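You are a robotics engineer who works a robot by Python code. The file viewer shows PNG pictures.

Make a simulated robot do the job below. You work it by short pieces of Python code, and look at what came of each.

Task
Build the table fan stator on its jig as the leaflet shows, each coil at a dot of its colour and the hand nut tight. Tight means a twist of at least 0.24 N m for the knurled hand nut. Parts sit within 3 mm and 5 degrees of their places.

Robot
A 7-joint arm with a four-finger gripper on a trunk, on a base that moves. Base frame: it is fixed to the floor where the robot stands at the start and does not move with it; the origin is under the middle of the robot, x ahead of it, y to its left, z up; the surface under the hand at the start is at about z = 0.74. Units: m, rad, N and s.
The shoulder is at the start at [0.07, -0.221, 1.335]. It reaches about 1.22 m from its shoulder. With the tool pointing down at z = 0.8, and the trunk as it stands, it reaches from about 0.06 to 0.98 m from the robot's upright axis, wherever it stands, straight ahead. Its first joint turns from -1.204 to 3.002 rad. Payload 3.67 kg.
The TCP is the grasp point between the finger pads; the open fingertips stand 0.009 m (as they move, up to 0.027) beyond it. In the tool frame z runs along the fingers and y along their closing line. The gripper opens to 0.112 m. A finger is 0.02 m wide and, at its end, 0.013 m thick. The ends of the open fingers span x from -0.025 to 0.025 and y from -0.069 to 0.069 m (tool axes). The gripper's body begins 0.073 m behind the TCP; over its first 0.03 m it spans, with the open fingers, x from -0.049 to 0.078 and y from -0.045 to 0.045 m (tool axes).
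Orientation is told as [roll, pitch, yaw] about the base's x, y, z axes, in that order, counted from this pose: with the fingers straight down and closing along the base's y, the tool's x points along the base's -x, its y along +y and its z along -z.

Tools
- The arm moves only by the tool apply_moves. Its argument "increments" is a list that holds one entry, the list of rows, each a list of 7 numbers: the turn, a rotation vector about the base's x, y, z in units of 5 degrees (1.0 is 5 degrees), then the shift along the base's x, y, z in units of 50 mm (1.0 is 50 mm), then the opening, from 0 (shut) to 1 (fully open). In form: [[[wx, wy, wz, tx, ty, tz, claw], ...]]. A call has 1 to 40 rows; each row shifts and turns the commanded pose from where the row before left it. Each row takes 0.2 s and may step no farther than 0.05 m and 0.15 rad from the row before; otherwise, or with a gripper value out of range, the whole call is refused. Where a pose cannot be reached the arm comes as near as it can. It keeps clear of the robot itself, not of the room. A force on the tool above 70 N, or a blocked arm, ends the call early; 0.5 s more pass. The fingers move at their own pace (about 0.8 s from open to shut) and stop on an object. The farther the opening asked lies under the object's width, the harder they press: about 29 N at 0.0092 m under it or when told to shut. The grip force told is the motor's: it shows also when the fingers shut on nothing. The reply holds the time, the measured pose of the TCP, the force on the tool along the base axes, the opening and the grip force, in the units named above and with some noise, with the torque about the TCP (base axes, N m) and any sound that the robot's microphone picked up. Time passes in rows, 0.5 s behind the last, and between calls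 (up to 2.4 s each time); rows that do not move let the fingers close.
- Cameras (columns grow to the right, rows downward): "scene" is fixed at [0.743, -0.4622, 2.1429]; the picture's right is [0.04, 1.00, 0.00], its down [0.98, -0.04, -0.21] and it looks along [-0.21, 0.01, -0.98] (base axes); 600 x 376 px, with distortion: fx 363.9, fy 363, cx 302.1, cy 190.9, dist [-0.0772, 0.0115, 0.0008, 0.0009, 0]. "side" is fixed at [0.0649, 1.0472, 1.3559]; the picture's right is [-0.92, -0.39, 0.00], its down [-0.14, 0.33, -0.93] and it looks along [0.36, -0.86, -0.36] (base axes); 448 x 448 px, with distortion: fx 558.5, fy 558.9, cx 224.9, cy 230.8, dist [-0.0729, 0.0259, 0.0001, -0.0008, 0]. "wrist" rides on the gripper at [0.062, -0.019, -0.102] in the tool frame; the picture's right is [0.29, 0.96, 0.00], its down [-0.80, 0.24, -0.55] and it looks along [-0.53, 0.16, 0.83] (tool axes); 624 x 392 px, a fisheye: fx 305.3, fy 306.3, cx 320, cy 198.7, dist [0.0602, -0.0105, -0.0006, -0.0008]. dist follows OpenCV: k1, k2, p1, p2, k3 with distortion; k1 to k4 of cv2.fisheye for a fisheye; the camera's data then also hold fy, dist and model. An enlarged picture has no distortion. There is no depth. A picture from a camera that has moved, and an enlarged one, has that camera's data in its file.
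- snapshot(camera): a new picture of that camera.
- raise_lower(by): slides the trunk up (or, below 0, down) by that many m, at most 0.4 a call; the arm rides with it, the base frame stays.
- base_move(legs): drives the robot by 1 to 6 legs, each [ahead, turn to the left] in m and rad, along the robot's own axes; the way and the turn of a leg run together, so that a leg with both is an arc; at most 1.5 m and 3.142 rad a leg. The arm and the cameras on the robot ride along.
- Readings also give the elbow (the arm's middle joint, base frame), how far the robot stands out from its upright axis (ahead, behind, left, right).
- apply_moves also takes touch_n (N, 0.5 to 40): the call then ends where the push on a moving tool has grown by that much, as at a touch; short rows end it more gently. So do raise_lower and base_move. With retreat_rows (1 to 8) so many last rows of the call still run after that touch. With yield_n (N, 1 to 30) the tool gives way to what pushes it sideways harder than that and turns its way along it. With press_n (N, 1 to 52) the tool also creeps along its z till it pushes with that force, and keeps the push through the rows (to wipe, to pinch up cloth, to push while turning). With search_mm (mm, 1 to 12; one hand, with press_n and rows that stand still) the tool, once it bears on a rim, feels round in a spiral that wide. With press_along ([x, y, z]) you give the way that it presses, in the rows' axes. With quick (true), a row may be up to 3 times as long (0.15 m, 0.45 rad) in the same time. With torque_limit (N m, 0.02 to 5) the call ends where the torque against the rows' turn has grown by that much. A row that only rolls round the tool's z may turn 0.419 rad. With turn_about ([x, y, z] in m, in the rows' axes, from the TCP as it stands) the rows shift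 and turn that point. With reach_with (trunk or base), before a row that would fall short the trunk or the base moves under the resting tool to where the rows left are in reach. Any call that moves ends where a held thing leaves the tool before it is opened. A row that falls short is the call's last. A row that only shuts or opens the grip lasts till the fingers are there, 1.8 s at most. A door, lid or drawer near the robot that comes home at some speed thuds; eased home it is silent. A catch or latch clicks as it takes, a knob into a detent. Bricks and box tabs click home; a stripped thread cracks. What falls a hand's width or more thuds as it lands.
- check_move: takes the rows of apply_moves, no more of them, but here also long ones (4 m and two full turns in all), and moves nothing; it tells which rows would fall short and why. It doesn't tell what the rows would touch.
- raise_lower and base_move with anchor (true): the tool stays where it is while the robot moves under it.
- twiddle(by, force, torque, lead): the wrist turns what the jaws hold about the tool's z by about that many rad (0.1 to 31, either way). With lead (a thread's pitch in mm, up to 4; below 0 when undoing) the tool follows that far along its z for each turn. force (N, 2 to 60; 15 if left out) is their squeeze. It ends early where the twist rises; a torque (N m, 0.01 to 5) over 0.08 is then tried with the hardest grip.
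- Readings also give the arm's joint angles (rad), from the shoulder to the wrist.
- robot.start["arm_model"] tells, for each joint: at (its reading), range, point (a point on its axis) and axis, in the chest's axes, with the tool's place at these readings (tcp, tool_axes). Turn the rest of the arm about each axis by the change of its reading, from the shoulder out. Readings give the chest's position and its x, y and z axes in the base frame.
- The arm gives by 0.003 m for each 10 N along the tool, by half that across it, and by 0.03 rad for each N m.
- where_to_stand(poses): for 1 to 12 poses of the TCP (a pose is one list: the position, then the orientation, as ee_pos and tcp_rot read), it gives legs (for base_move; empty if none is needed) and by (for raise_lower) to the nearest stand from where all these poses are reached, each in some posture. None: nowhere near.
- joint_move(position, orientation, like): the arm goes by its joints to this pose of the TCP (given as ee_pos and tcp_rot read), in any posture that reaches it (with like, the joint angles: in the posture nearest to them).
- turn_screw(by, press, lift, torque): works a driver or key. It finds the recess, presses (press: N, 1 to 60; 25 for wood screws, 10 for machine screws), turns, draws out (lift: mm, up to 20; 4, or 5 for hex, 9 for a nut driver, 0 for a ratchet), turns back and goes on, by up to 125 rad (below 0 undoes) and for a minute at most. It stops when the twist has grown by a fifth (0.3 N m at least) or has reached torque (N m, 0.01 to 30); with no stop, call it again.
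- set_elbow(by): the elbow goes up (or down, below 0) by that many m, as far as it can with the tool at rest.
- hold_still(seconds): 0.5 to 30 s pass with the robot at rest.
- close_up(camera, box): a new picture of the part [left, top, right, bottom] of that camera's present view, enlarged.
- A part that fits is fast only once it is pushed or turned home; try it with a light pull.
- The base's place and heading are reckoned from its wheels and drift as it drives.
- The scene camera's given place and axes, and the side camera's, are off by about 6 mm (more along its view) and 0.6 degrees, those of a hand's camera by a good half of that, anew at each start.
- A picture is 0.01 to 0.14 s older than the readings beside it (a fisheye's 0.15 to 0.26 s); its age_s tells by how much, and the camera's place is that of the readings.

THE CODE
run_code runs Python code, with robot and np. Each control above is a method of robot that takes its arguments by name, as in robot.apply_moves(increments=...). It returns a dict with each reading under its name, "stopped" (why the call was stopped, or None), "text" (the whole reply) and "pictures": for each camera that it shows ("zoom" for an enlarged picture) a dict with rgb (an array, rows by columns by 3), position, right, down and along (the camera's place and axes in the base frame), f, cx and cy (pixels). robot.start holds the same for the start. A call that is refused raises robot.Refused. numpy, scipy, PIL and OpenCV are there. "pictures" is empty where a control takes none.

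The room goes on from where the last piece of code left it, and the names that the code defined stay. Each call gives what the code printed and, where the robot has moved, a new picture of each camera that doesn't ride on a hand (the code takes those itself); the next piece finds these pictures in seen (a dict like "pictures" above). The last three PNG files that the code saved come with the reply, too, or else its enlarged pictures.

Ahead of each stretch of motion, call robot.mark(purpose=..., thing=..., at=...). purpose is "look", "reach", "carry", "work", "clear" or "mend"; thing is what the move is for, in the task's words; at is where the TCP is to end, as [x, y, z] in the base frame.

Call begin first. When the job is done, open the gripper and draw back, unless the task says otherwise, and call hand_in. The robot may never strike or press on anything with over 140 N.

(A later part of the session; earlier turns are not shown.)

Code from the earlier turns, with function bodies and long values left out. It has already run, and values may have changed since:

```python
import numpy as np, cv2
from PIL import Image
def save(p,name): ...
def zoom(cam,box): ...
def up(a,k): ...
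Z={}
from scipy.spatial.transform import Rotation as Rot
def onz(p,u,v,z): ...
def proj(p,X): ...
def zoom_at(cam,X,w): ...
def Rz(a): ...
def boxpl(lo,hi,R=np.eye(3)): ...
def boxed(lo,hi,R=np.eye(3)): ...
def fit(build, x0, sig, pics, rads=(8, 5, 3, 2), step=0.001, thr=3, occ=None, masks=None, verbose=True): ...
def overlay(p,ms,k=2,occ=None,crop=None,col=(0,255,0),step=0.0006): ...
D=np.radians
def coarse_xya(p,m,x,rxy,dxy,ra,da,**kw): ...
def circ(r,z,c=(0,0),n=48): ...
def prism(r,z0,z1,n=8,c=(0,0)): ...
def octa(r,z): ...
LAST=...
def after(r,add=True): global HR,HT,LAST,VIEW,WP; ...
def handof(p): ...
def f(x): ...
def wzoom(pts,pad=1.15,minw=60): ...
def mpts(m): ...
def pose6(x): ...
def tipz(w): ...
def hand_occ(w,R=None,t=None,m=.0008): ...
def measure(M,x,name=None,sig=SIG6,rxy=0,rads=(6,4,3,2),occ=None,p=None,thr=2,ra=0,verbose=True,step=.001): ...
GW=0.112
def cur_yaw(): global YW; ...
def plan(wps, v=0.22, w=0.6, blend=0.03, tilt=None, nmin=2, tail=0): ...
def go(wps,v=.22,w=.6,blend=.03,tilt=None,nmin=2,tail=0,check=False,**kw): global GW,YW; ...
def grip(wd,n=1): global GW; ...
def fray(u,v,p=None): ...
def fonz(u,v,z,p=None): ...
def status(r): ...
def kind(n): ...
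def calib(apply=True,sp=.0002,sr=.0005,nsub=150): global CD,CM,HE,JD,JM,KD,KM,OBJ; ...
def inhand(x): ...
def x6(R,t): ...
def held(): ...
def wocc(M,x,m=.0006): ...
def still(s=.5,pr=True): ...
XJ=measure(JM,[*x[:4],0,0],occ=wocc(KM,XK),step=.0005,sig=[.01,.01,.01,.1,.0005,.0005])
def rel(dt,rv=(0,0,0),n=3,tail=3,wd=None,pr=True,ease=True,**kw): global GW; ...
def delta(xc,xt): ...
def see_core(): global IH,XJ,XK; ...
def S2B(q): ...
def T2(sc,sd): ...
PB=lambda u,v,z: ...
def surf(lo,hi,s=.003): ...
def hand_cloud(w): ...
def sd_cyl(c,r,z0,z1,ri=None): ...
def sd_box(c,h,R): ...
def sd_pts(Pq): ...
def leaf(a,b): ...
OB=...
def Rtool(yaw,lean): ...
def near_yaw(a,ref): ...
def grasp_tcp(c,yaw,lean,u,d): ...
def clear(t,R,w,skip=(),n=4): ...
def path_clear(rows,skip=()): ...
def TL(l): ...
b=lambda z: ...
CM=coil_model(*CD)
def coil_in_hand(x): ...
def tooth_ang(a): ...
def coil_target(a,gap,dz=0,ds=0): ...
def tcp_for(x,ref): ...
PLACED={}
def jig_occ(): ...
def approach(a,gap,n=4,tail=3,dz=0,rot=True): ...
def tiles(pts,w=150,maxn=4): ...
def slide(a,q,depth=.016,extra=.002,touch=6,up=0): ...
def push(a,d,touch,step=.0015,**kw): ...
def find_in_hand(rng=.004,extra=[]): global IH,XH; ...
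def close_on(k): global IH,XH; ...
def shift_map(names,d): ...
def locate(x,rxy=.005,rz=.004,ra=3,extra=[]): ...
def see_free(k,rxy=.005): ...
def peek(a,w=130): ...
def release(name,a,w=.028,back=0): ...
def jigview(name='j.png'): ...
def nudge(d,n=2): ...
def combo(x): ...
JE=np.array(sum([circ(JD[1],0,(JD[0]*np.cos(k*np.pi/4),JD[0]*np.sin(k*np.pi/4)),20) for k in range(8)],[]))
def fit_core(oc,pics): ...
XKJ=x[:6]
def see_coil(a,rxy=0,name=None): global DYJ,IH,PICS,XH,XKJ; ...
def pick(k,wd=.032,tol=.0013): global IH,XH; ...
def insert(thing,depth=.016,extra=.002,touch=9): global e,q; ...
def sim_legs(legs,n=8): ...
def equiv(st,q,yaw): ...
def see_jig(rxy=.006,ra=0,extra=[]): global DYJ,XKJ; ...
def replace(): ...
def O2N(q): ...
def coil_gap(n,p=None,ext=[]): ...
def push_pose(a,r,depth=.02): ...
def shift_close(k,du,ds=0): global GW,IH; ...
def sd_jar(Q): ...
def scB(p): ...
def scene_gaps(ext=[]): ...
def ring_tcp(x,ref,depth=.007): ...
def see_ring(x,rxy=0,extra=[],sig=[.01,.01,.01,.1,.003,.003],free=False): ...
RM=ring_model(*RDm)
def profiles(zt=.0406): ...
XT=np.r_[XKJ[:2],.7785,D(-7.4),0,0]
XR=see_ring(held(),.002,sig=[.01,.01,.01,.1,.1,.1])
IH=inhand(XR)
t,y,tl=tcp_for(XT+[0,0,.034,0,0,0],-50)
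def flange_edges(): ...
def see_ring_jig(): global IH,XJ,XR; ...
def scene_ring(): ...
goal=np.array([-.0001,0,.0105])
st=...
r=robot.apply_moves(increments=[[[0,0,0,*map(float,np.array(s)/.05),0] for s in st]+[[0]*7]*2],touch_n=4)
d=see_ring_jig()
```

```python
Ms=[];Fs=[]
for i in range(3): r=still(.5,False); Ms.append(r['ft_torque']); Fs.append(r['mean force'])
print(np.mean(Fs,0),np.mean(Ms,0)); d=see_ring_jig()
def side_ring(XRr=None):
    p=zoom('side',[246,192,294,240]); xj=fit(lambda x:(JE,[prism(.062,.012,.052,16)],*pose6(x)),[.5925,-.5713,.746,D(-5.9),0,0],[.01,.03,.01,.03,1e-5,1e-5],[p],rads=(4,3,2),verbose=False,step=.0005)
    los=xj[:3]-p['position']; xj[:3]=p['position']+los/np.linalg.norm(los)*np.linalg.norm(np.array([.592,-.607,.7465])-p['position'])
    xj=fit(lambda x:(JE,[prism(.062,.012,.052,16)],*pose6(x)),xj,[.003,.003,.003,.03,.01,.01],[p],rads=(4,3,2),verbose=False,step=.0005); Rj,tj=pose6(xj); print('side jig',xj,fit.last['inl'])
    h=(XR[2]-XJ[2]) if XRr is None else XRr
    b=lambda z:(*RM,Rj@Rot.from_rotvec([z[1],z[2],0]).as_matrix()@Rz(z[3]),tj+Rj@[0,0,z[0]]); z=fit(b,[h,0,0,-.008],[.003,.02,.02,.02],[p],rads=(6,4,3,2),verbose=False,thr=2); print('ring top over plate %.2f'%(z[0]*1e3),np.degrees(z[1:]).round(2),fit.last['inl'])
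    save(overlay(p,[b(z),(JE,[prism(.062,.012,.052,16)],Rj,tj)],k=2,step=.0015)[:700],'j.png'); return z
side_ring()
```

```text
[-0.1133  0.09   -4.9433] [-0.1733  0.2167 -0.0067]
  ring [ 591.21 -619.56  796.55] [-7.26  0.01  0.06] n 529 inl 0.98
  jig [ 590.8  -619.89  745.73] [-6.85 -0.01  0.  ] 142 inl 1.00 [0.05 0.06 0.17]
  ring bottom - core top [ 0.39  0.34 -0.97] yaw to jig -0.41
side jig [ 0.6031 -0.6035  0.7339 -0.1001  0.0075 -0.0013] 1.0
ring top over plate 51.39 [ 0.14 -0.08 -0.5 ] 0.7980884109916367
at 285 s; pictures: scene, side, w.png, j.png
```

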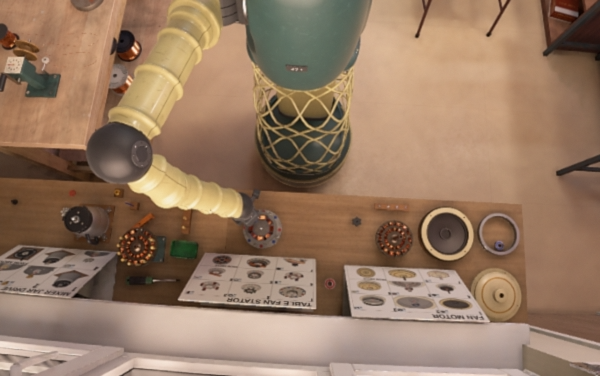

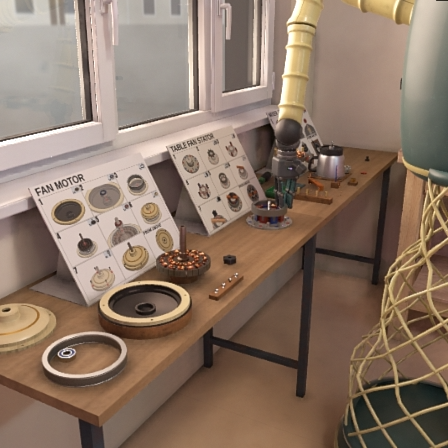

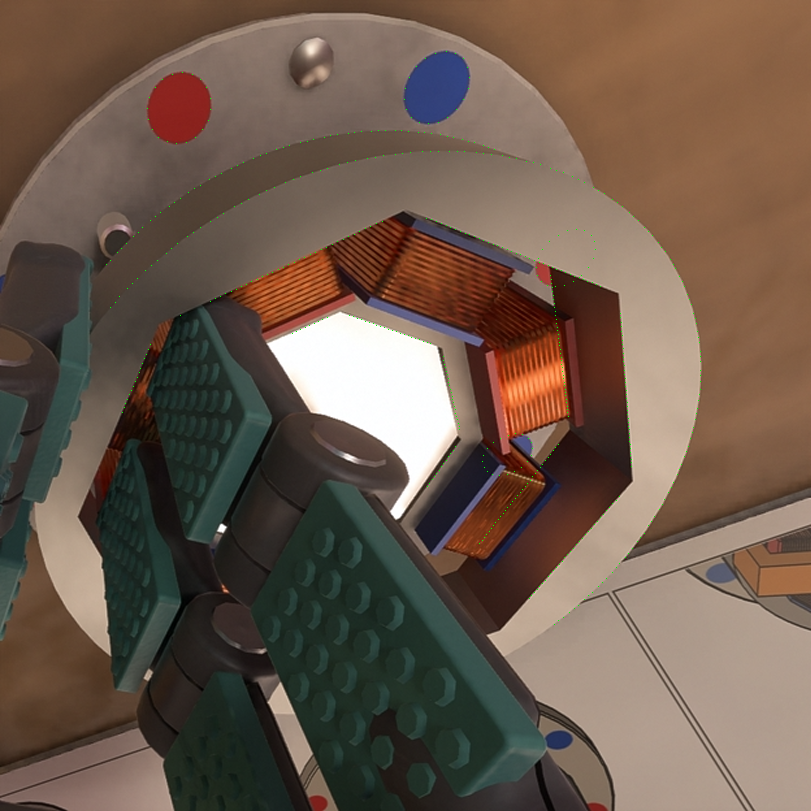

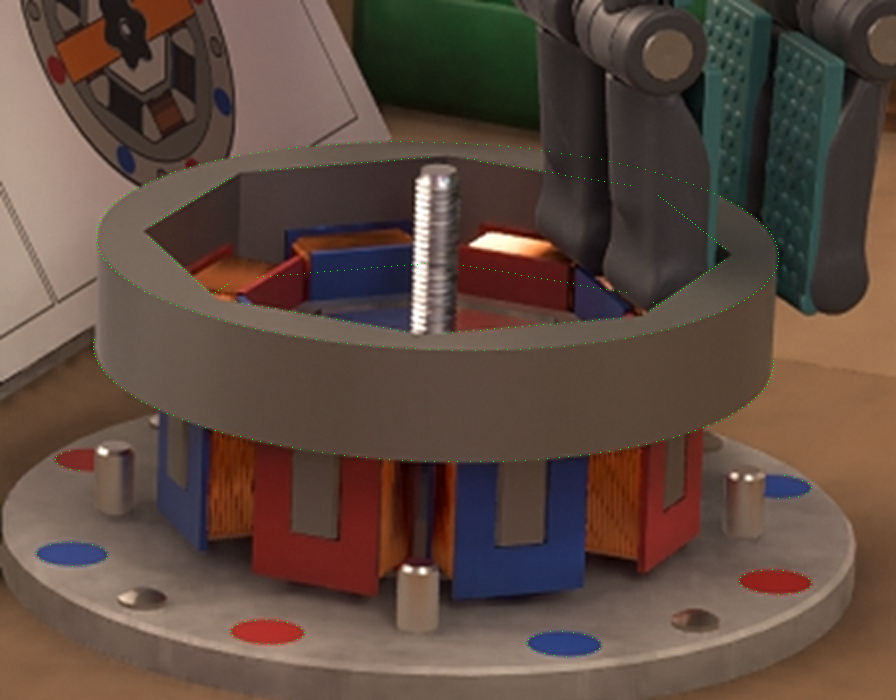

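```python
p=zoom('side',[270,197,298,219]); xj=np.array([0.6031,-0.6035,0.7339,-0.1001,0.0075,-0.0013]); Rj,tj=pose6(xj)
Rr=Rj@Rz(D(-.5)); tr=tj+Rj@[0,0,.05139]; Rh=Rr@IH[0].T; th=tr-Rh@IH[1]; tz=tipz(.016); E=[]
for sy in(-1,1):
    for sx in(-1,1):
        E+=[(np.array([sx*.005,sy*.008,tz]),np.array([sx*.025,sy*.008,tz])),(np.array([sx*.025,sy*.008,tz]),np.array([sx*.025,sy*.021,tz])),(np.array([sx*.025,sy*.008,tz]),np.array([sx*.025,sy*.008,tz-.04]))]
cs=[(*CM,Rj@Rz(k*np.pi/4-.01),tj+Rj@Rz(k*np.pi/4-.01)@[.0388,0,.0216]) for k in(5,6,7)]
im=overlay(p,[(E,[],Rh,th)],k=2,step=.0003); im2=overlay(p,cs,k=2,step=.0004,col=(255,255,0)); m=(im2==[255,255,0]).all(2); im[m]=im2[m]; save(im,'j.png')
```

```text
at 285 s; pictures: j.png
```

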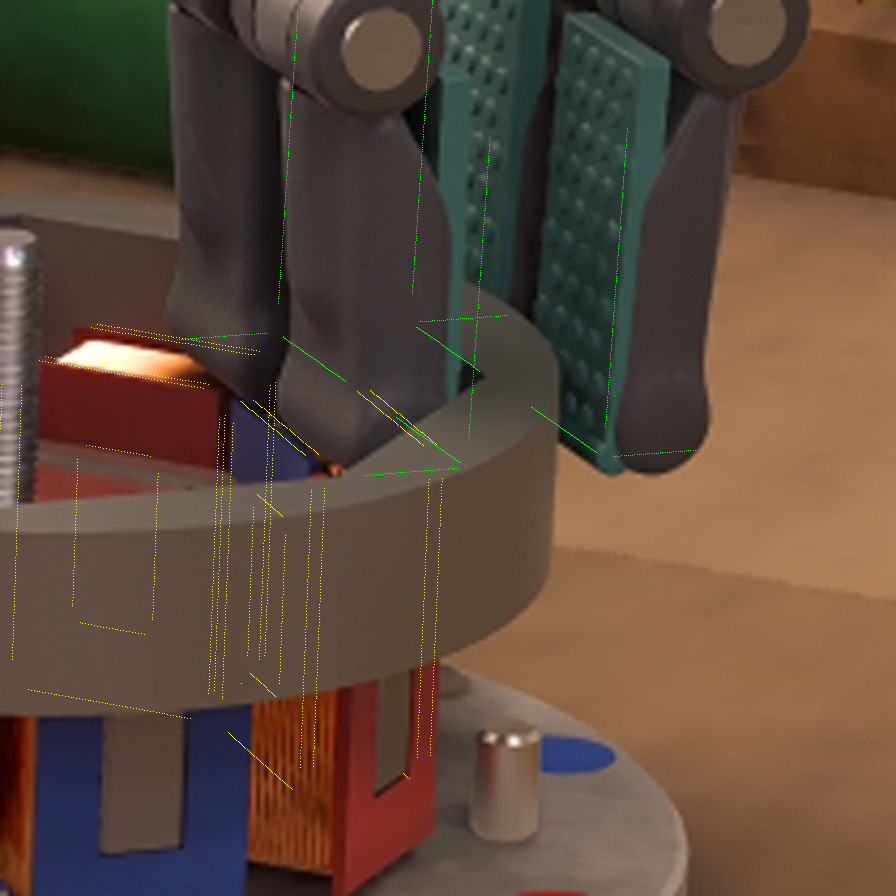

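```python
robot.mark(purpose='clear',thing='outer ring',at=list(HT+[0,0,.05]))
grip(.023); still(.5); z=side_ring(.032)
```

```text
t 286.4 TCP [ 551.42 -651.    814.87] yaw -49.44 tilt [1.65 0.19] F [-0.8, 0.5, 1.8] M [0.01, 0.0, 0.03] w 0.023 g 0.0 q [ 1.95  0.17  0.28  2.03 -1.81 -0.3   2.49] stopped: None
  > mean force: [-0.29, -0.04, 0.4]
  chest z [0.0001, -0.0003] trunk 0.058
t 286.9 [ 551.4  -651.02  814.87] yaw -49.45 [1.13 1.21] [0.0001, -0.0003] [-0.1, 0.13, 0.91] [0.5, -0.5, -1.2]
side jig [ 0.6031 -0.6034  0.734  -0.1001  0.0074 -0.0013] 1.0
ring top over plate 32.24 [ 0.22  0.76 -1.71] 0.42105263157894735
at 287 s; pictures: scene, side, j.png
```

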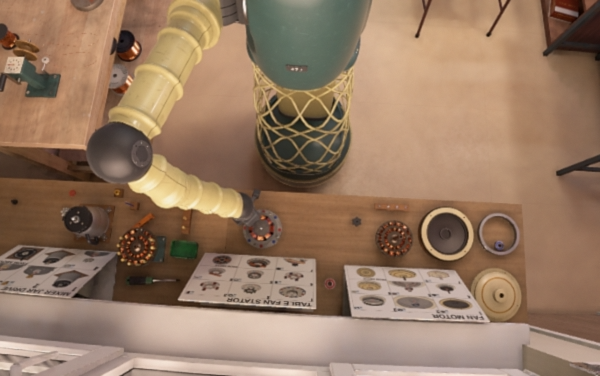

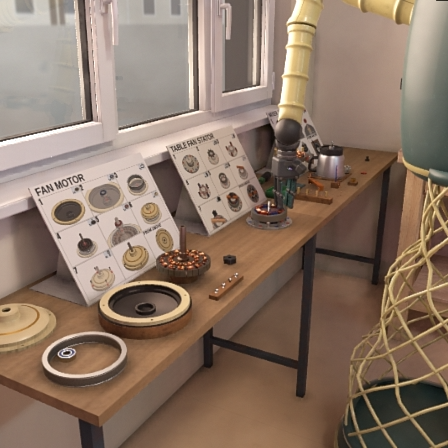

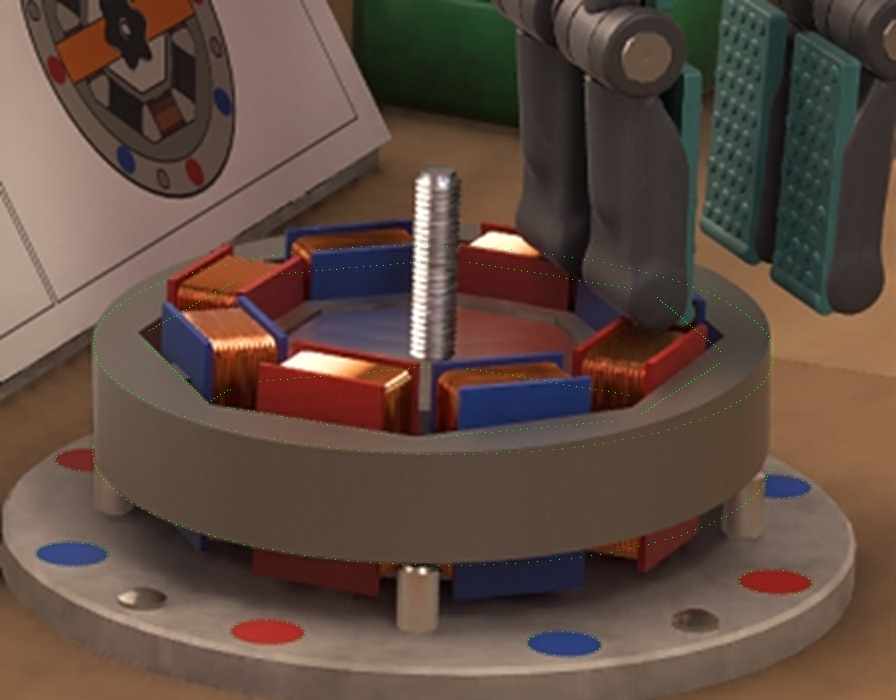

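```python
def side_ring(inits=[(.032,0,0)],ext=[]):
    p=zoom('side',[246,192,294,240]); Rj,tj=pose6(xj)
    oc=sum([wocc((None,[boxpl([-.0075,-.0118,-.019],[.0075,.0118,.019])]),x6(Rj@Rz(k*np.pi/4-.01),tj+Rj@Rz(k*np.pi/4-.01)@[.0388,0,.0216]),.001) for k in range(8)],[])
    b=lambda z:(*RM,Rj@Rot.from_rotvec([z[1],z[2],0]).as_matrix()@Rz(z[3]),tj+Rj@[0,0,z[0]]); best=None
    for i in inits:
        z=fit(b,[*i,-.008],[.003,.02,.02,.02],[p],rads=(8,6,4,3,2),verbose=False,thr=2,occ=[oc])
        if best is None or fit.last['inl']>best[0]: best=(fit.last['inl'],z)
    z=best[1]; print('ring top over plate %.2f'%(z[0]*1e3),np.degrees(z[1:]).round(2),best[0]); save(overlay(p,[b(z)],k=2,step=.0015,occ=oc)[150:700],'j.png'); return z
z=side_ring([(.034,-.035,0),(.0335,-.025,0),(.035,-.04,0.01)])
XR=see_ring([XJ[0],XJ[1],XJ[2]+z[0],XJ[3]+z[3],z[1],z[2]],.002,extra=jig_occ(),sig=[.003,.003,.003,.05,.05,.05]); save(np.array(Image.open('w.png'))[::2,::2],'w.png')
```

```text
ring top over plate 34.86 [-2.77  1.64 -1.39] 0.7894736842105263
  ring [ 591.83 -619.64  779.48] [-7.79 -2.09  1.83] n 365 inl 0.96
at 287 s; pictures: j.png, w.png
```

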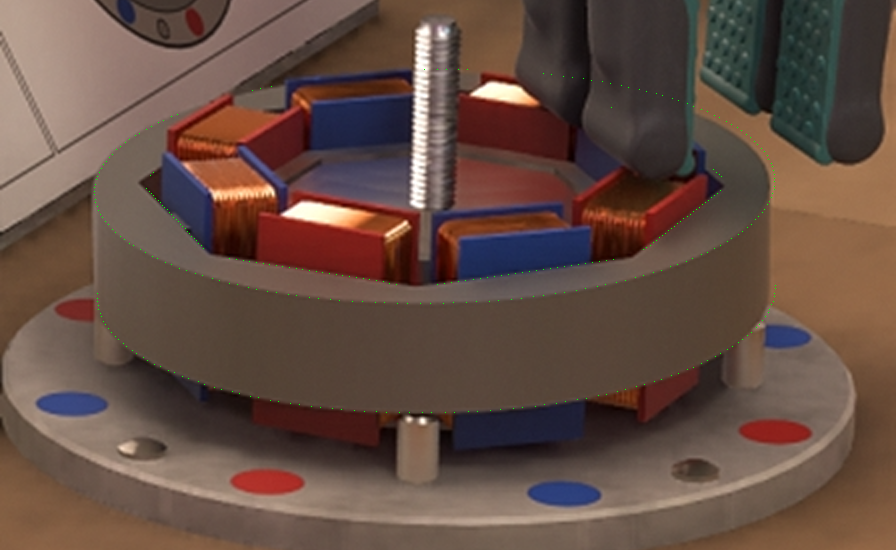

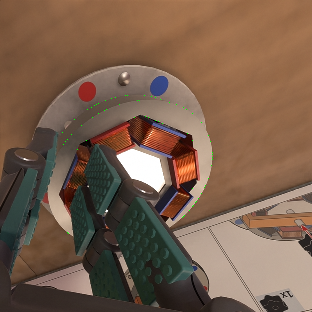

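```python
u=HT[:2]-XJ[:2]; r0=np.linalg.norm(u); out=-np.r_[HR[:2,1],0]; out/=np.linalg.norm(out); tgt=np.r_[XJ[:2],HT[2]]+out*.0725
robot.mark(purpose='work',thing='outer ring',at=list(tgt-[0,0,.009]))
dv=tgt-HT; st=[[0,0,.002]+dv*.03,[0,0,.0015]+dv*.22,dv*.35,[0,0,-.0005]+dv*.3,[0,0,-.002]+dv*.1]+[[0,0,-.002]]*7
r=robot.apply_moves(increments=[[[0,0,0,*map(float,np.array(s)/.05),GW/.112] for s in st]],touch_n=12); after(r); status(r)
z=side_ring([(.032,0,0),(.0335,-.025,0.015)])
XR=see_ring([XJ[0],XJ[1],XJ[2]+z[0],XJ[3]+z[3],z[1],z[2]],.003,extra=jig_occ(),sig=[.003,.003,.003,.05,.05,.05]); save(np.array(Image.open('w.png'))[::2,::2],'w.png')
```

```text
t 290.4 TCP [ 535.93 -666.96  807.17] yaw -49.33 tilt [1.69 0.03] F [0.2, -0.2, 1.6] M [-0.01, -0.06, 0.0] w 0.023 g 0.1 q [ 1.93  0.23  0.29  2.05 -1.92 -0.34  2.54] stopped: stopped in row 12: the force on the tool changed by as much as was asked; the commanded pose now lies on the row's line, as far along as the tool got
  > stopped in row 12: the force on the tool changed by as much as was asked; the commanded pose now lies on the row's line, as far along as the tool got
  chest z [0.0, -0.0002] trunk 0.057
ring top over plate 31.93 [-0.09 -0.13 -1.01] 0.812133072407045
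  ring [ 591.26 -619.53  777.63] [-7.64 -0.07  0.16] n 485 inl 0.96
at 290 s; pictures: scene, side, j.png, w.png
```

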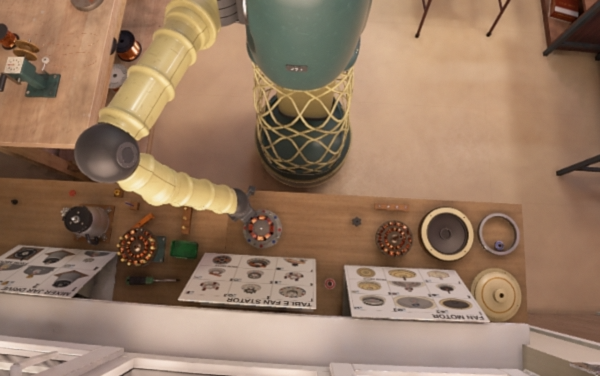

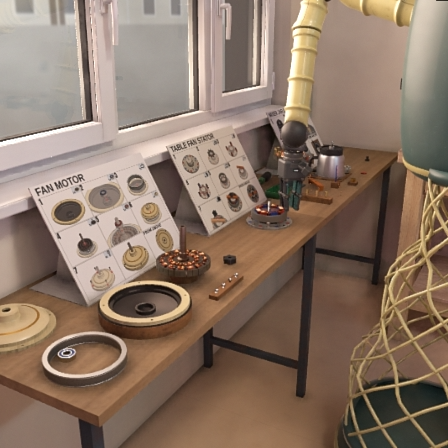

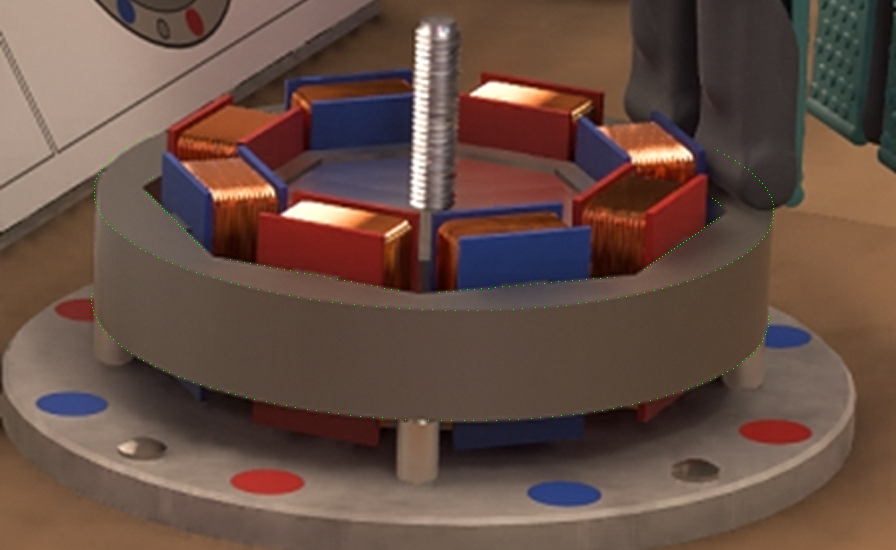

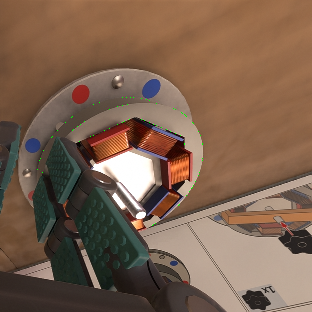

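```python
def bar_model(L,W,H,t,fl,rh):   # origin: hole centre on the top face
    E=boxed([-L/2,-W/2,-t],[L/2,W/2,0]); C=[boxpl([-L/2,-W/2,-t],[L/2,W/2,0])]
    for s in(-1,1):
        a,b=sorted([s*L/2,s*(L/2-fl)]); E+=[e for e in boxed([a,-W/2,-H],[b,W/2,-t]) if min(e[0][2],e[1][2])<-t-1e-4]; C.append(boxpl([a,-W/2,-H],[b,W/2,-t+.001]))
    return E+circ(rh,0,n=32),C
BD=[.118,.018,.02,.008,.010,.0045]
XB=np.r_[O2N([.5488,-1.0884,.759]),D(-55.2),0,0]
p=scB(zoom_at('scene',[.545,-1.07,.755],40)); x=coarse_xya(p,(*bar_model(*BD),*pose6(XB)),XB[[0,1,3]],.002,.0004,2,.5); oc=wocc((None,[prism(.075,.85,.88,24)]),[*O2N([.645,-1.043,0]),0,0,0])
bb=lambda z:(*bar_model(*z[6:]),*pose6(z))
z=fit(bb,[x[0],x[1],.76,x[2],0,0,*BD],[.003,.003,1e-5,.03,1e-5,1e-5,.002,.001,.001,.001,.002,.0005],[p],rads=(4,3,2),occ=[oc]); print(z*1e3,np.degrees(z[3])); XB=z[:6].copy(); XB[2]=.7585; a=overlay(p,[bb(z)],k=1.5,occ=oc,step=.001)
p=Z['w_bar']; c=onz(p,(1425-896)*624/896,593*624/896,.76); x=coarse_xya(p,(*bar_model(*BD),Rz(D(-54)),c),[c[0],c[1],D(-54)],.002,.0004,2,.5)
z=fit(bb,[x[0],x[1],.76,x[2],0,0,*z[6:]],[.003,.003,1e-5,.03,1e-5,1e-5,.002,.001,.001,.001,.002,.0005],[p],rads=(4,3,2)); print(z*1e3); save(a,'j.png')
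TIPX=.0023
def bar_tcp(x,lean,s,d):
    y=near_yaw(x[3],-55); ex=-Rz(D(y))[:,0]; return x[:3]+ex*s-[0,0,d]-Rtool(y,lean)@[.025,0,tipz(.018)+TIPX],y
for l,s,d in[(30,.02,.014),(30,.03,.014),(35,.025,.014),(35,.035,.014)]:
    t,y=bar_tcp(XB,l,s,d); print(l,s,t,clear(t,Rtool(y,l),.03,['bar']))
```

```text
n [(304, 329)] med|r| 0.10 inl 0.89
[  544.9807 -1093.0668   760.      -952.0715     0.         0.       117.1155    17.9906    20.899      7.8253    10.0002     4.5043] -54.549675992092666
n [(550, 557)] med|r| 0.30 inl 0.94
[  553.897  -1081.9741   760.      -933.7213    -0.         0.       118.2462    17.9866    20.1785     3.3905     7.4928     4.44  ]
30 0.02 [ 0.5375 -1.0826  0.7822] [(7.5, 'wire'), (11.1, 'disc'), (24.1, 'block'), (39.2, 'needle')]
30 0.03 [ 0.5317 -1.0744  0.7822] [(8.5, 'wire'), (16.5, 'disc'), (24.1, 'block'), (39.2, 'needle')]
35 0.025 [ 0.5327 -1.0758  0.7826] [(11.2, 'wire'), (19.6, 'disc'), (24.1, 'block'), (39.2, 'needle')]
35 0.035 [ 0.5269 -1.0677  0.7826] [(10.9, 'wire'), (24.1, 'block'), (26.1, 'disc'), (39.2, 'needle')]
at 290 s; pictures: j.png
```

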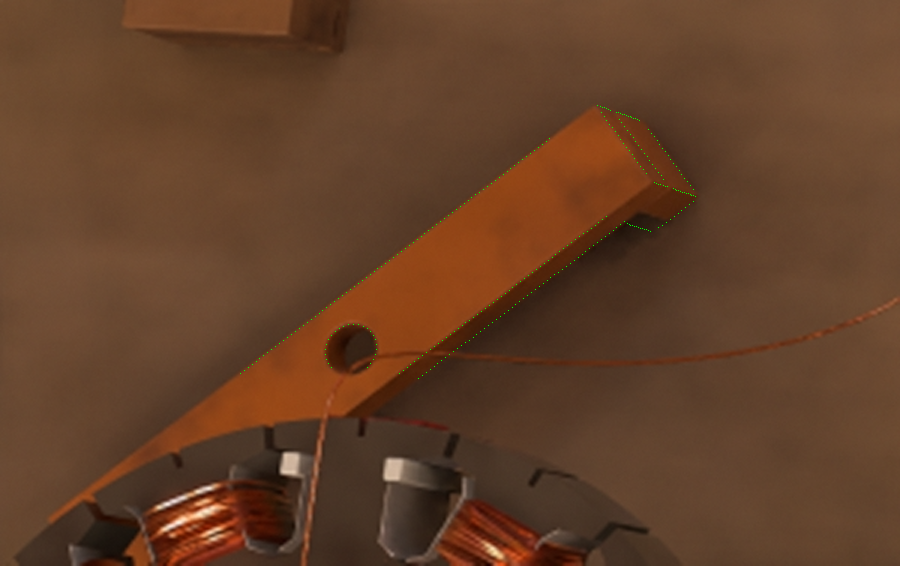

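```python
BD=[.1176,.018,.0207,.008,.009,.0045]; BM=bar_model(*BD)
LEAN=35; S_,D_=.021,.010; g,y=bar_tcp(XB,LEAN,S_,D_); ax=-Rtool(y,LEAN)[:,2]; hv=g+ax*.032
OB.pop('ring'); OB['jig']=sd_cyl(XJ,.06,.74,.779)
wps=[(HT+[0,0,.05],cur_yaw(),.024),(g+ax*.095,y,.03),(hv,y,.03)]
pcx=path_clear(plan(wps,tilt=TL(LEAN),blend=.025),['jig','pB1','pR2','pR1']); print(pcx,clear(g,Rtool(y,LEAN),.03,['bar'])); assert pcx[0]>7
robot.mark(purpose='reach',thing='clamp bar',at=list(g))
go(wps,v=.13,blend=.025,tilt=TL(LEAN),tail=5,check=True); still(.5,False)
def see_bar(x,rxy=0,extra=[],sig=[.01,.01,.01,.1,.003,.003],free=False):
    x=measure(BM,x,rxy=rxy,occ=extra,sig=sig,verbose=False); oc=hand_occ(LAST['grip_width'],m=.0015)+extra; pics=tiles(mpts((*BM,*pose6(x))),170); im=measure.im
    if free: x=fit(bb,[*x,*BD],[*sig,3e-4,1e-5,5e-4,5e-4,1e-3,1e-4],pics,rads=(6,4,3,2),occ=[oc]*len(pics),thr=1.5,step=.0005); print(x[6:]*1e3)
    else: x=fit(lambda z:(*BM,*pose6(z)),x,sig,pics,rads=(6,4,3,2),occ=[oc]*len(pics),thr=1.5,verbose=False,step=.0005)
    print('  bar',(x[:3]*1e3).round(2),np.degrees(x[3:6]).round(2),'n %d inl %.2f'%(len(fit.last['r']),fit.last['inl']),(fit.last['sd'][:6]*1e3).round(2)); save(im,'w.png'); return x
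z=see_bar(XB,.004,free=True)
```

```text
(8.6, 'wire', 12) [(9.5, 'wire'), (17.2, 'disc'), (24.1, 'block'), (39.2, 'needle')]
t 295.7 TCP [  522.78 -1063.8    812.79] yaw -54.88 tilt [  0.1 -34.6] F [-0.5, 0.1, 0.3] M [-0.03, -0.01, 0.0] w 0.0289 g 0.1 q [ 1.97  0.87  0.13  1.96 -2.65 -0.83  2.56] stopped: None
  > mean force: [-0.03, -0.21, -0.01]
  chest z [0.0001, -0.0008] trunk 0.057
  err [-1.58  0.31 -0.07]
n [(713, 713)] med|r| 0.11 inl 0.95
[117.5266  18.0003  20.568    8.1512   6.8936   4.6315]
  bar [  546.49 -1093.68   760.32] [-54.81  -0.32   0.1 ] n 713 inl 0.95 [0.11 0.11 0.11 0.59 1.53 1.53]
at 296 s; pictures: scene, side, w.png
```

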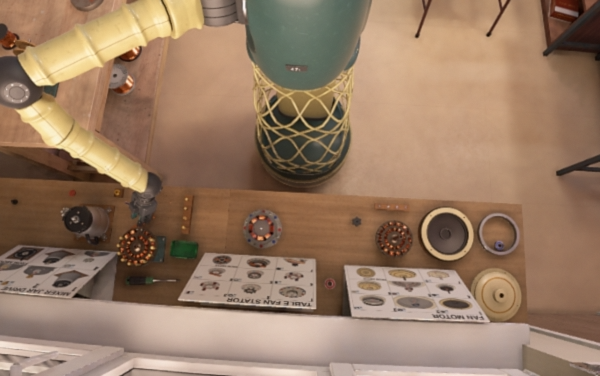

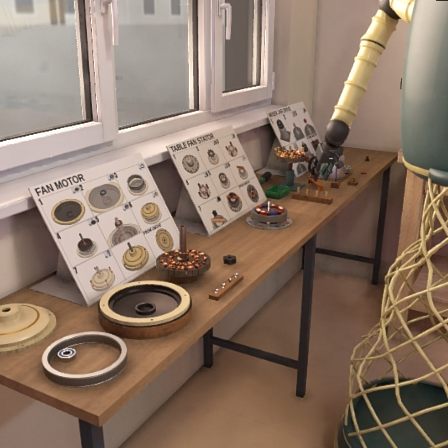

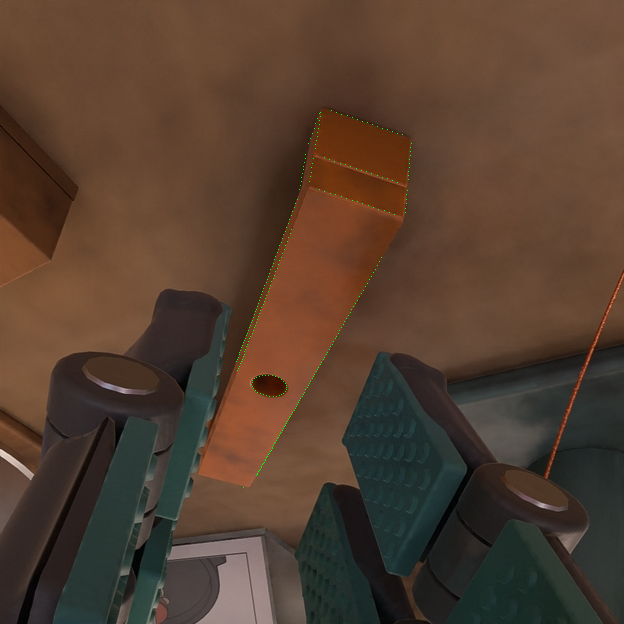

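```python
BD=[.1175,.018,.0206,.0081,.008,.0046]; BM=bar_model(*BD); XB=z[:6]
g,y=bar_tcp(XB,LEAN,S_,D_); go([(g,y+.2,.029)],v=.05,tilt=TL(LEAN),tail=3)
def bar_rel():
    tip=HT+HR@[.025,0,tipz(.018)+TIPX]; q=Rz(D(near_yaw(XB[3],cur_yaw()))).T@(tip-XB[:3]); print('  tip s %.1f side %.1f depth %.1f'%(-q[0]*1e3,q[1]*1e3,-q[2]*1e3)); return q
XB=see_bar(XB,.003); q_=bar_rel()
if abs(q_[1])<.002 and .008<-q_[2]<.0113:
    grip(0); XB=see_bar(XB,.003,sig=[.01,.01,.01,.1,.02,.02]); bar_rel(); IH=inhand(XB); print(IH)
```

```text
t 298.1 TCP [  537.04 -1079.96   787.9 ] yaw -54.34 tilt [  0.08 -35.13] F [-0.4, -0.8, 0.1] M [-0.02, -0.02, 0.01] w 0.0289 g 0.0 q [ 1.9   0.86  0.16  1.89 -2.67 -0.8   2.56] stopped: None
  > mean force: [0.09, 0.1, -0.21]
  chest z [0.0, -0.0008] trunk 0.057
  err [ 0.46 -0.33 -0.57]
  bar [  546.06 -1094.19   760.45] [-54.8   -0.31   0.19] n 992 inl 0.90 [0.03 0.02 0.05 0.38 0.92 0.92]
  tip s 20.5 side 0.9 depth 10.7
t 298.9 TCP [  537.23 -1080.44   788.23] yaw -54.35 tilt [  0.09 -35.1 ] F [0.1, -0.4, 2.1] M [0.0, -0.04, 0.04] w 0.0175 g 29.2 q [ 1.9   0.86  0.16  1.88 -2.67 -0.8   2.56] stopped: None
  > mean force: [0.05, 0.18, 0.6]
  chest z [0.0, -0.0007] trunk 0.057
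  bar [  546.74 -1093.72   760.42] [-55.06  -0.57   0.39] n 587 inl 0.87 [0.04 0.02 0.07 0.59 1.12 1.06]
  tip s 20.1 side -0.2 depth 10.3
(array([[-0.8206, -0.0031, -0.5715],
       [-0.0128,  0.9998,  0.0129],
       [ 0.5714,  0.0179, -0.8205]]), array([ 0.0026, -0.0001,  0.0322]))
at 299 s; pictures: scene, side, w.png
```

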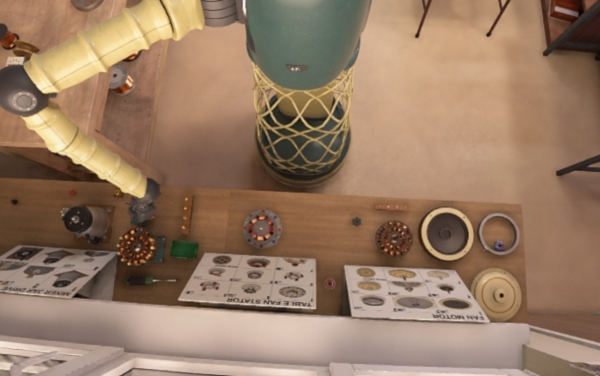

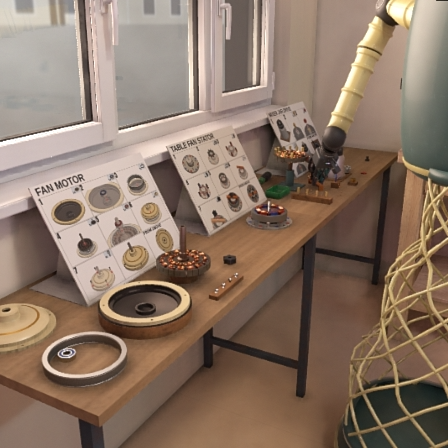

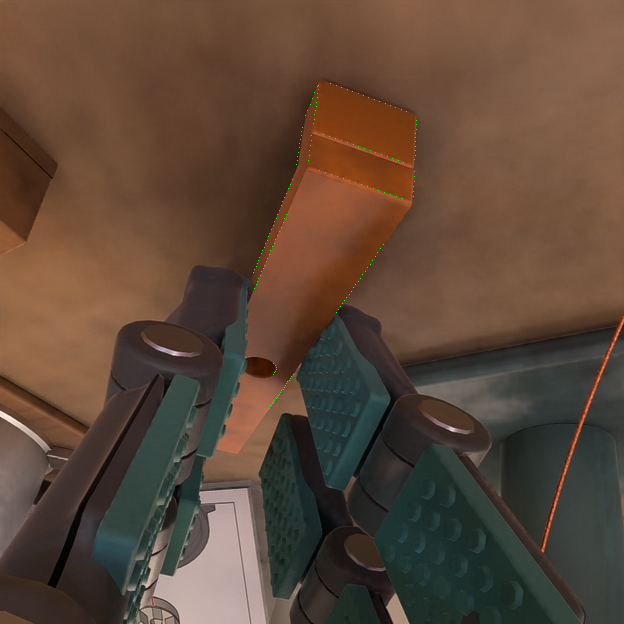

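```python
p=zoom('side',[246,192,294,240]); Rj,tj=pose6(xj)
print([(h,((proj(p,tj+Rj@[0,0,h])[0]+.5)*2).round(1)) for h in(.063,.064,.065,.066,.067)])
HS=.0655; OB.pop('bar'); XJ[:3]=[.591,-.619,.7462]
BP=surf([-.059,-.009,-.0206],[.059,.009,0])@IH[0].T+IH[1]; _hc=hand_cloud
hand_cloud=lambda w:np.vstack([_hc(max(w,.018)),BP])
def bar_target(h): return np.r_[XJ[:2],XJ[2]+h,XJ[3]-np.pi/2,0,0]
t,y,tl=tcp_for(bar_target(HS+.013),-97)
wps=[(HT-HR[:,2]*.105+[-.005,0,0],cur_yaw(),0),([.50,-.90,.878],-70,0),(t+[0,0,.022],y,0),(t,y,0)]
pcx=path_clear(plan(wps,tilt=tl,blend=.025),['stud']); print(pcx,path_clear(plan(wps,tilt=tl,blend=.025))); hand_cloud=_hc; assert pcx[0]>7
robot.mark(purpose='carry',thing='clamp bar',at=list(tcp_for(bar_target(.0526),-97)[0]))
go(wps,v=.12,blend=.025,tilt=tl,tail=5,check=True); still(.5,False)
def see_bar_jig():
    global XB,IH,XJ
    XB=see_bar(held(),0,sig=[.001,.001,.001,.02,.02,.02]); IH=inhand(XB)
    oc=wocc(BM,XB,.001)+wocc((None,[prism(.005,0,.066,12)]),XJ,0)+sum([wocc((None,[boxpl([-.0075,-.0118,-.019],[.009,.0118,.019])]),x,.002) for x in PLACED.values()],[])
    M=(np.concatenate([JE,np.array(circ(.0595,.032,n=96))]),[prism(.0592,.012,.032,48)]); XJ=measure(M,[*XJ[:4],0,0],rxy=.004,occ=oc,sig=[.01,.01,.01,.005,.002,.002],verbose=False,step=.0005)
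    print('  jig',(XJ[:3]*1e3).round(2),np.degrees(XJ[3:]).round(2),len(fit.last['r']),'inl %.2f'%fit.last['inl'],(fit.last['sd'][:3]*1e3).round(2))
    R,t=pose6(XB); d=t+R@[0,0,-BD[3]]-XJ[:3]-[0,0,HS]; print('  hole - stud top',(d*1e3).round(2),'yaw to jig %.2f'%(np.degrees(XB[3]-XJ[3])+90))
    a=wzoom(np.array([XJ[:3]+[0,0,.05]]),minw=300)['rgb']; b=zoom_at('scene',[.5921,-.6093,.81],40)['rgb'][:,112:488]; c=zoom('side',[250,185,290,225])['rgb']
    save(np.hstack([cv2.resize(i,(560,560),interpolation=cv2.INTER_CUBIC) for i in(a,b,c)]),'w.png'); return d
d=see_bar_jig()
```

```text
[(0.063, array([438.9, 179.8])), (0.064, array([439.1, 174.3])), (0.065, array([439.3, 168.8])), (0.066, array([439.5, 163.4])), (0.067, array([439.7, 157.9]))]
(12.3, 'wire', 0) (-3.4, 'stud', 14)
t 305.2 TCP [ 594.14 -602.31  850.93] yaw -96.64 tilt [  0.71 -34.94] F [-0.4, 0.4, -0.9] M [0.0, -0.04, 0.03] w 0.0175 g 29.0 q [ 1.26  0.45  1.33  1.83 -2.04 -1.9   3.01] stopped: None
  > mean force: [-0.05, 0.14, -1.71]
  chest z [0.0002, -0.0003] trunk 0.057
  err [ 1.71  0.52 -1.65]
  bar [ 592.42 -618.43  823.31] [-97.23  -0.27  -1.07] n 601 inl 0.85 [0.03 0.04 0.08 0.62 1.18 1.41]
  jig [ 590.2  -620.92  745.53] [-6.89  0.2  -0.05] 453 inl 0.76 [0.03 0.08 0.06]
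  hole - stud top [2.37 2.45 4.19] yaw to jig -0.33
at 306 s; pictures: scene, side, w.png
```

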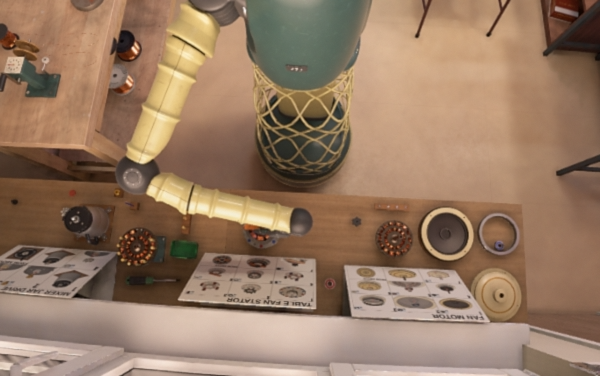

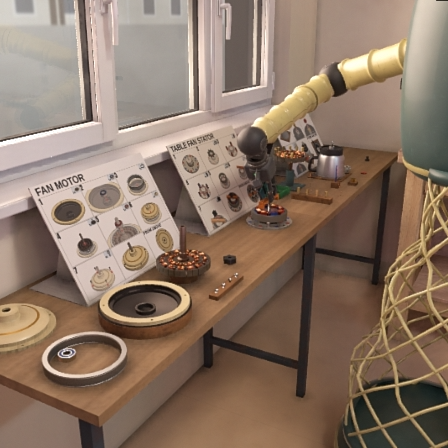

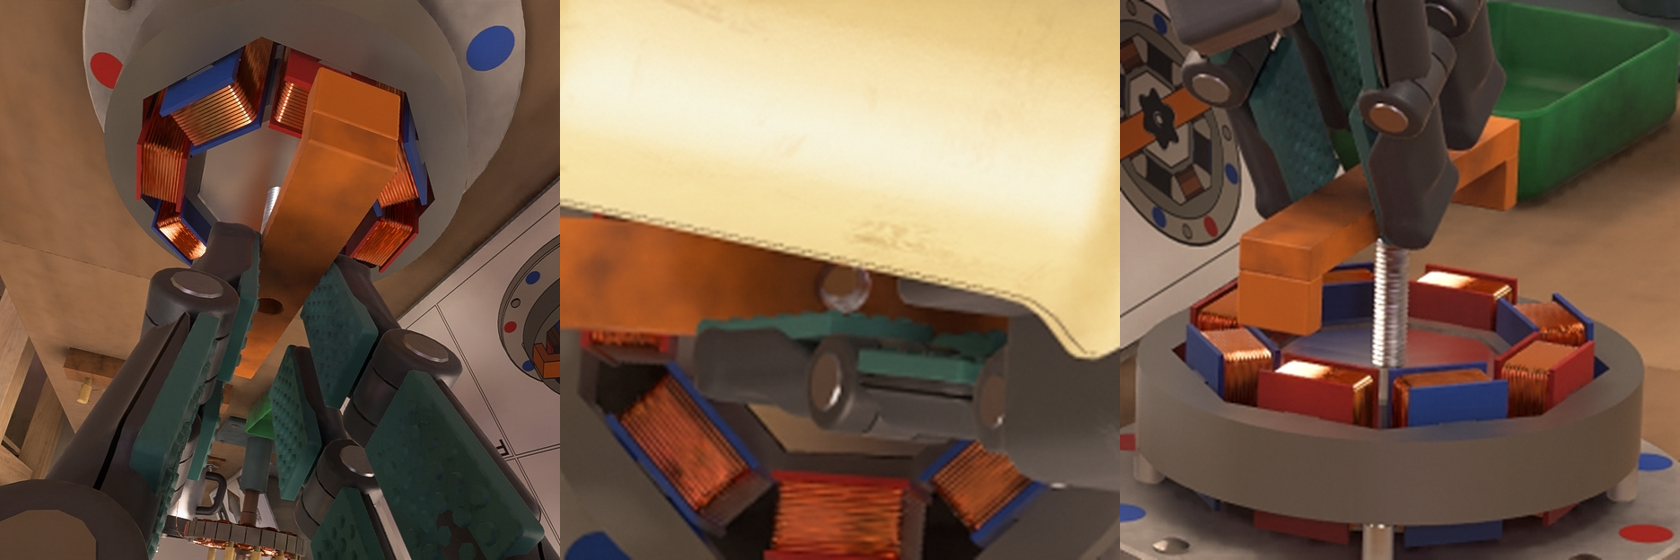

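```python
HS=.065
dt,rv=delta(XB,bar_target(HS+BD[3]+.0018)); print(robot.check_move(increments=[[[*map(float,rv/D(5)),*map(float,dt/.05),0],[0,0,0,0,0,-.5,0]]])['text'])
rel(dt,rv,n=4,tail=4); d=see_bar_jig()
```

```text
every row is in reach
t 307.4 TCP [ 592.72 -604.25  848.61] yaw -95.76 tilt [ -0.65 -34.83] F [0.2, 0.4, -1.9] M [0.0, 0.02, -0.01] w 0.0175 g 28.9 q [ 1.29  0.44  1.28  1.83 -2.   -1.86  3.01] stopped: None
  > mean force: [-0.11, 0.39, -1.55]
  chest z [0.0002, -0.0004] trunk 0.057
  asked [-1.8  -2.61 -2.85] went [-1.42 -1.84 -2.41]
  bar [ 590.57 -620.2   820.87] [-96.71  -0.01   0.69] n 605 inl 0.79 [0.03 0.04 0.08 0.6  1.05 1.76]
  jig [ 590.98 -620.09  746.05] [-6.84  0.2  -0.03] 470 inl 0.80 [0.03 0.07 0.06]
  hole - stud top [-0.51 -0.11  1.72] yaw to jig 0.13
at 307 s; pictures: scene, side, w.png
```

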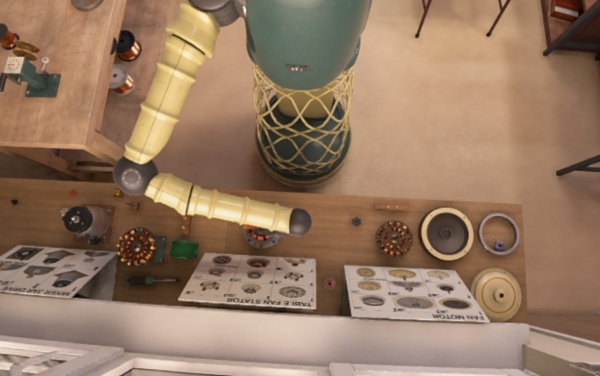

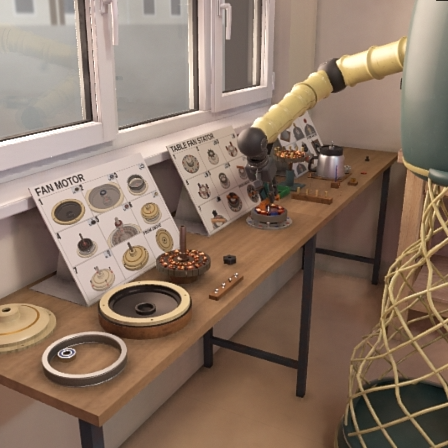

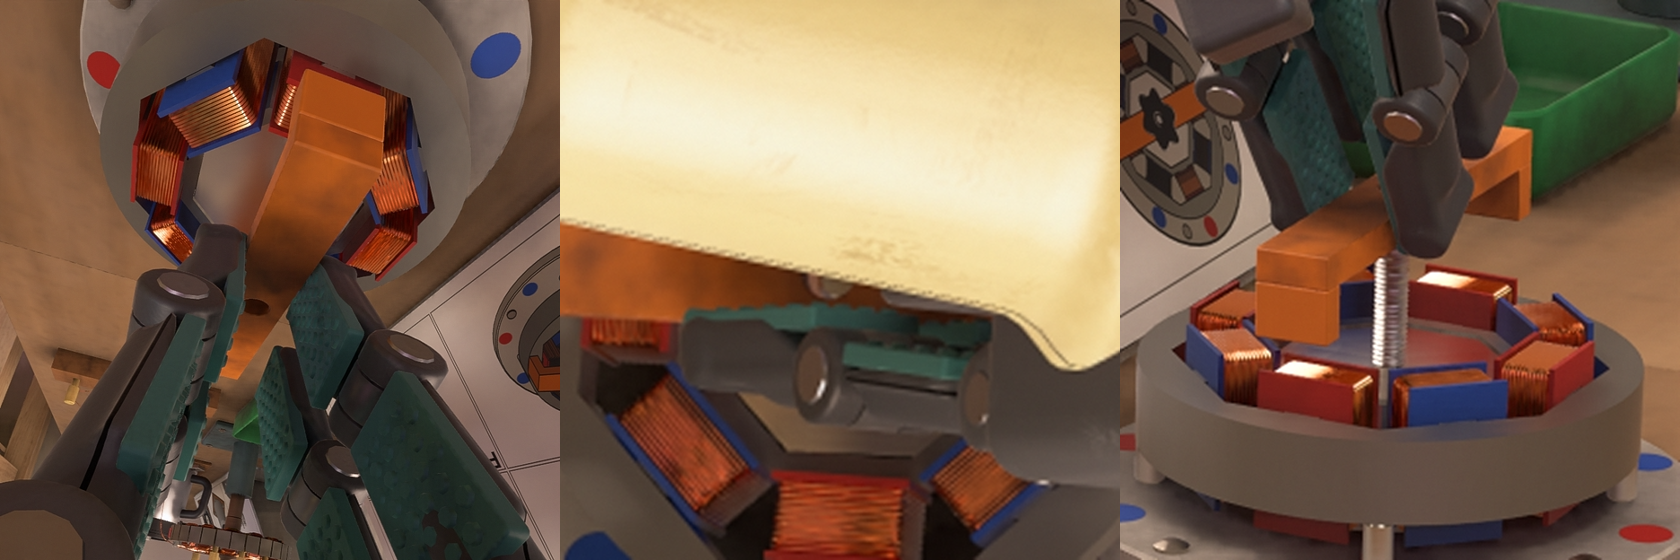

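```python
st=[[.0004,.0001,-.0007],[0,0,-.001],[0,0,-.0013],[0,0,-.002]]+[[0,0,-.0025]]*6+[[0,0,-.0015]]*3
r=robot.apply_moves(increments=[[[0,0,0,*map(float,np.array(s)/.05),0] for s in st]],touch_n=7); after(r); status(r); d=see_bar_jig(); print('bar top over plate',(XB[2]-XJ[2])*1e3)
```

```text
t 310.7 TCP [ 592.07 -604.26  828.87] yaw -95.93 tilt [ -0.49 -35.05] F [-1.8, 0.7, 0.6] M [-0.08, -0.01, 0.04] w 0.0175 g 28.8 q [ 1.28  0.43  1.26  1.8  -2.02 -1.83  3.01] stopped: stopped in row 13: the force on the tool changed by as much as was asked; the commanded pose now lies on the row's line, as far along as the tool got
  > stopped in row 13: the force on the tool changed by as much as was asked; the commanded pose now lies on the row's line, as far along as the tool got
  chest z [0.0, -0.0003] trunk 0.057
  bar [ 589.99 -620.31  801.21] [-96.79  -0.37   0.78] n 609 inl 0.80 [0.03 0.04 0.08 0.6  1.01 1.68]
  jig [ 589.44 -620.6   747.36] [-6.95  0.21 -0.18] 535 inl 0.91 [0.03 0.07 0.06]
  hole - stud top [  0.44   0.24 -19.25] yaw to jig 0.17
bar top over plate 53.84877683684108
at 311 s; pictures: scene, side, w.png
```

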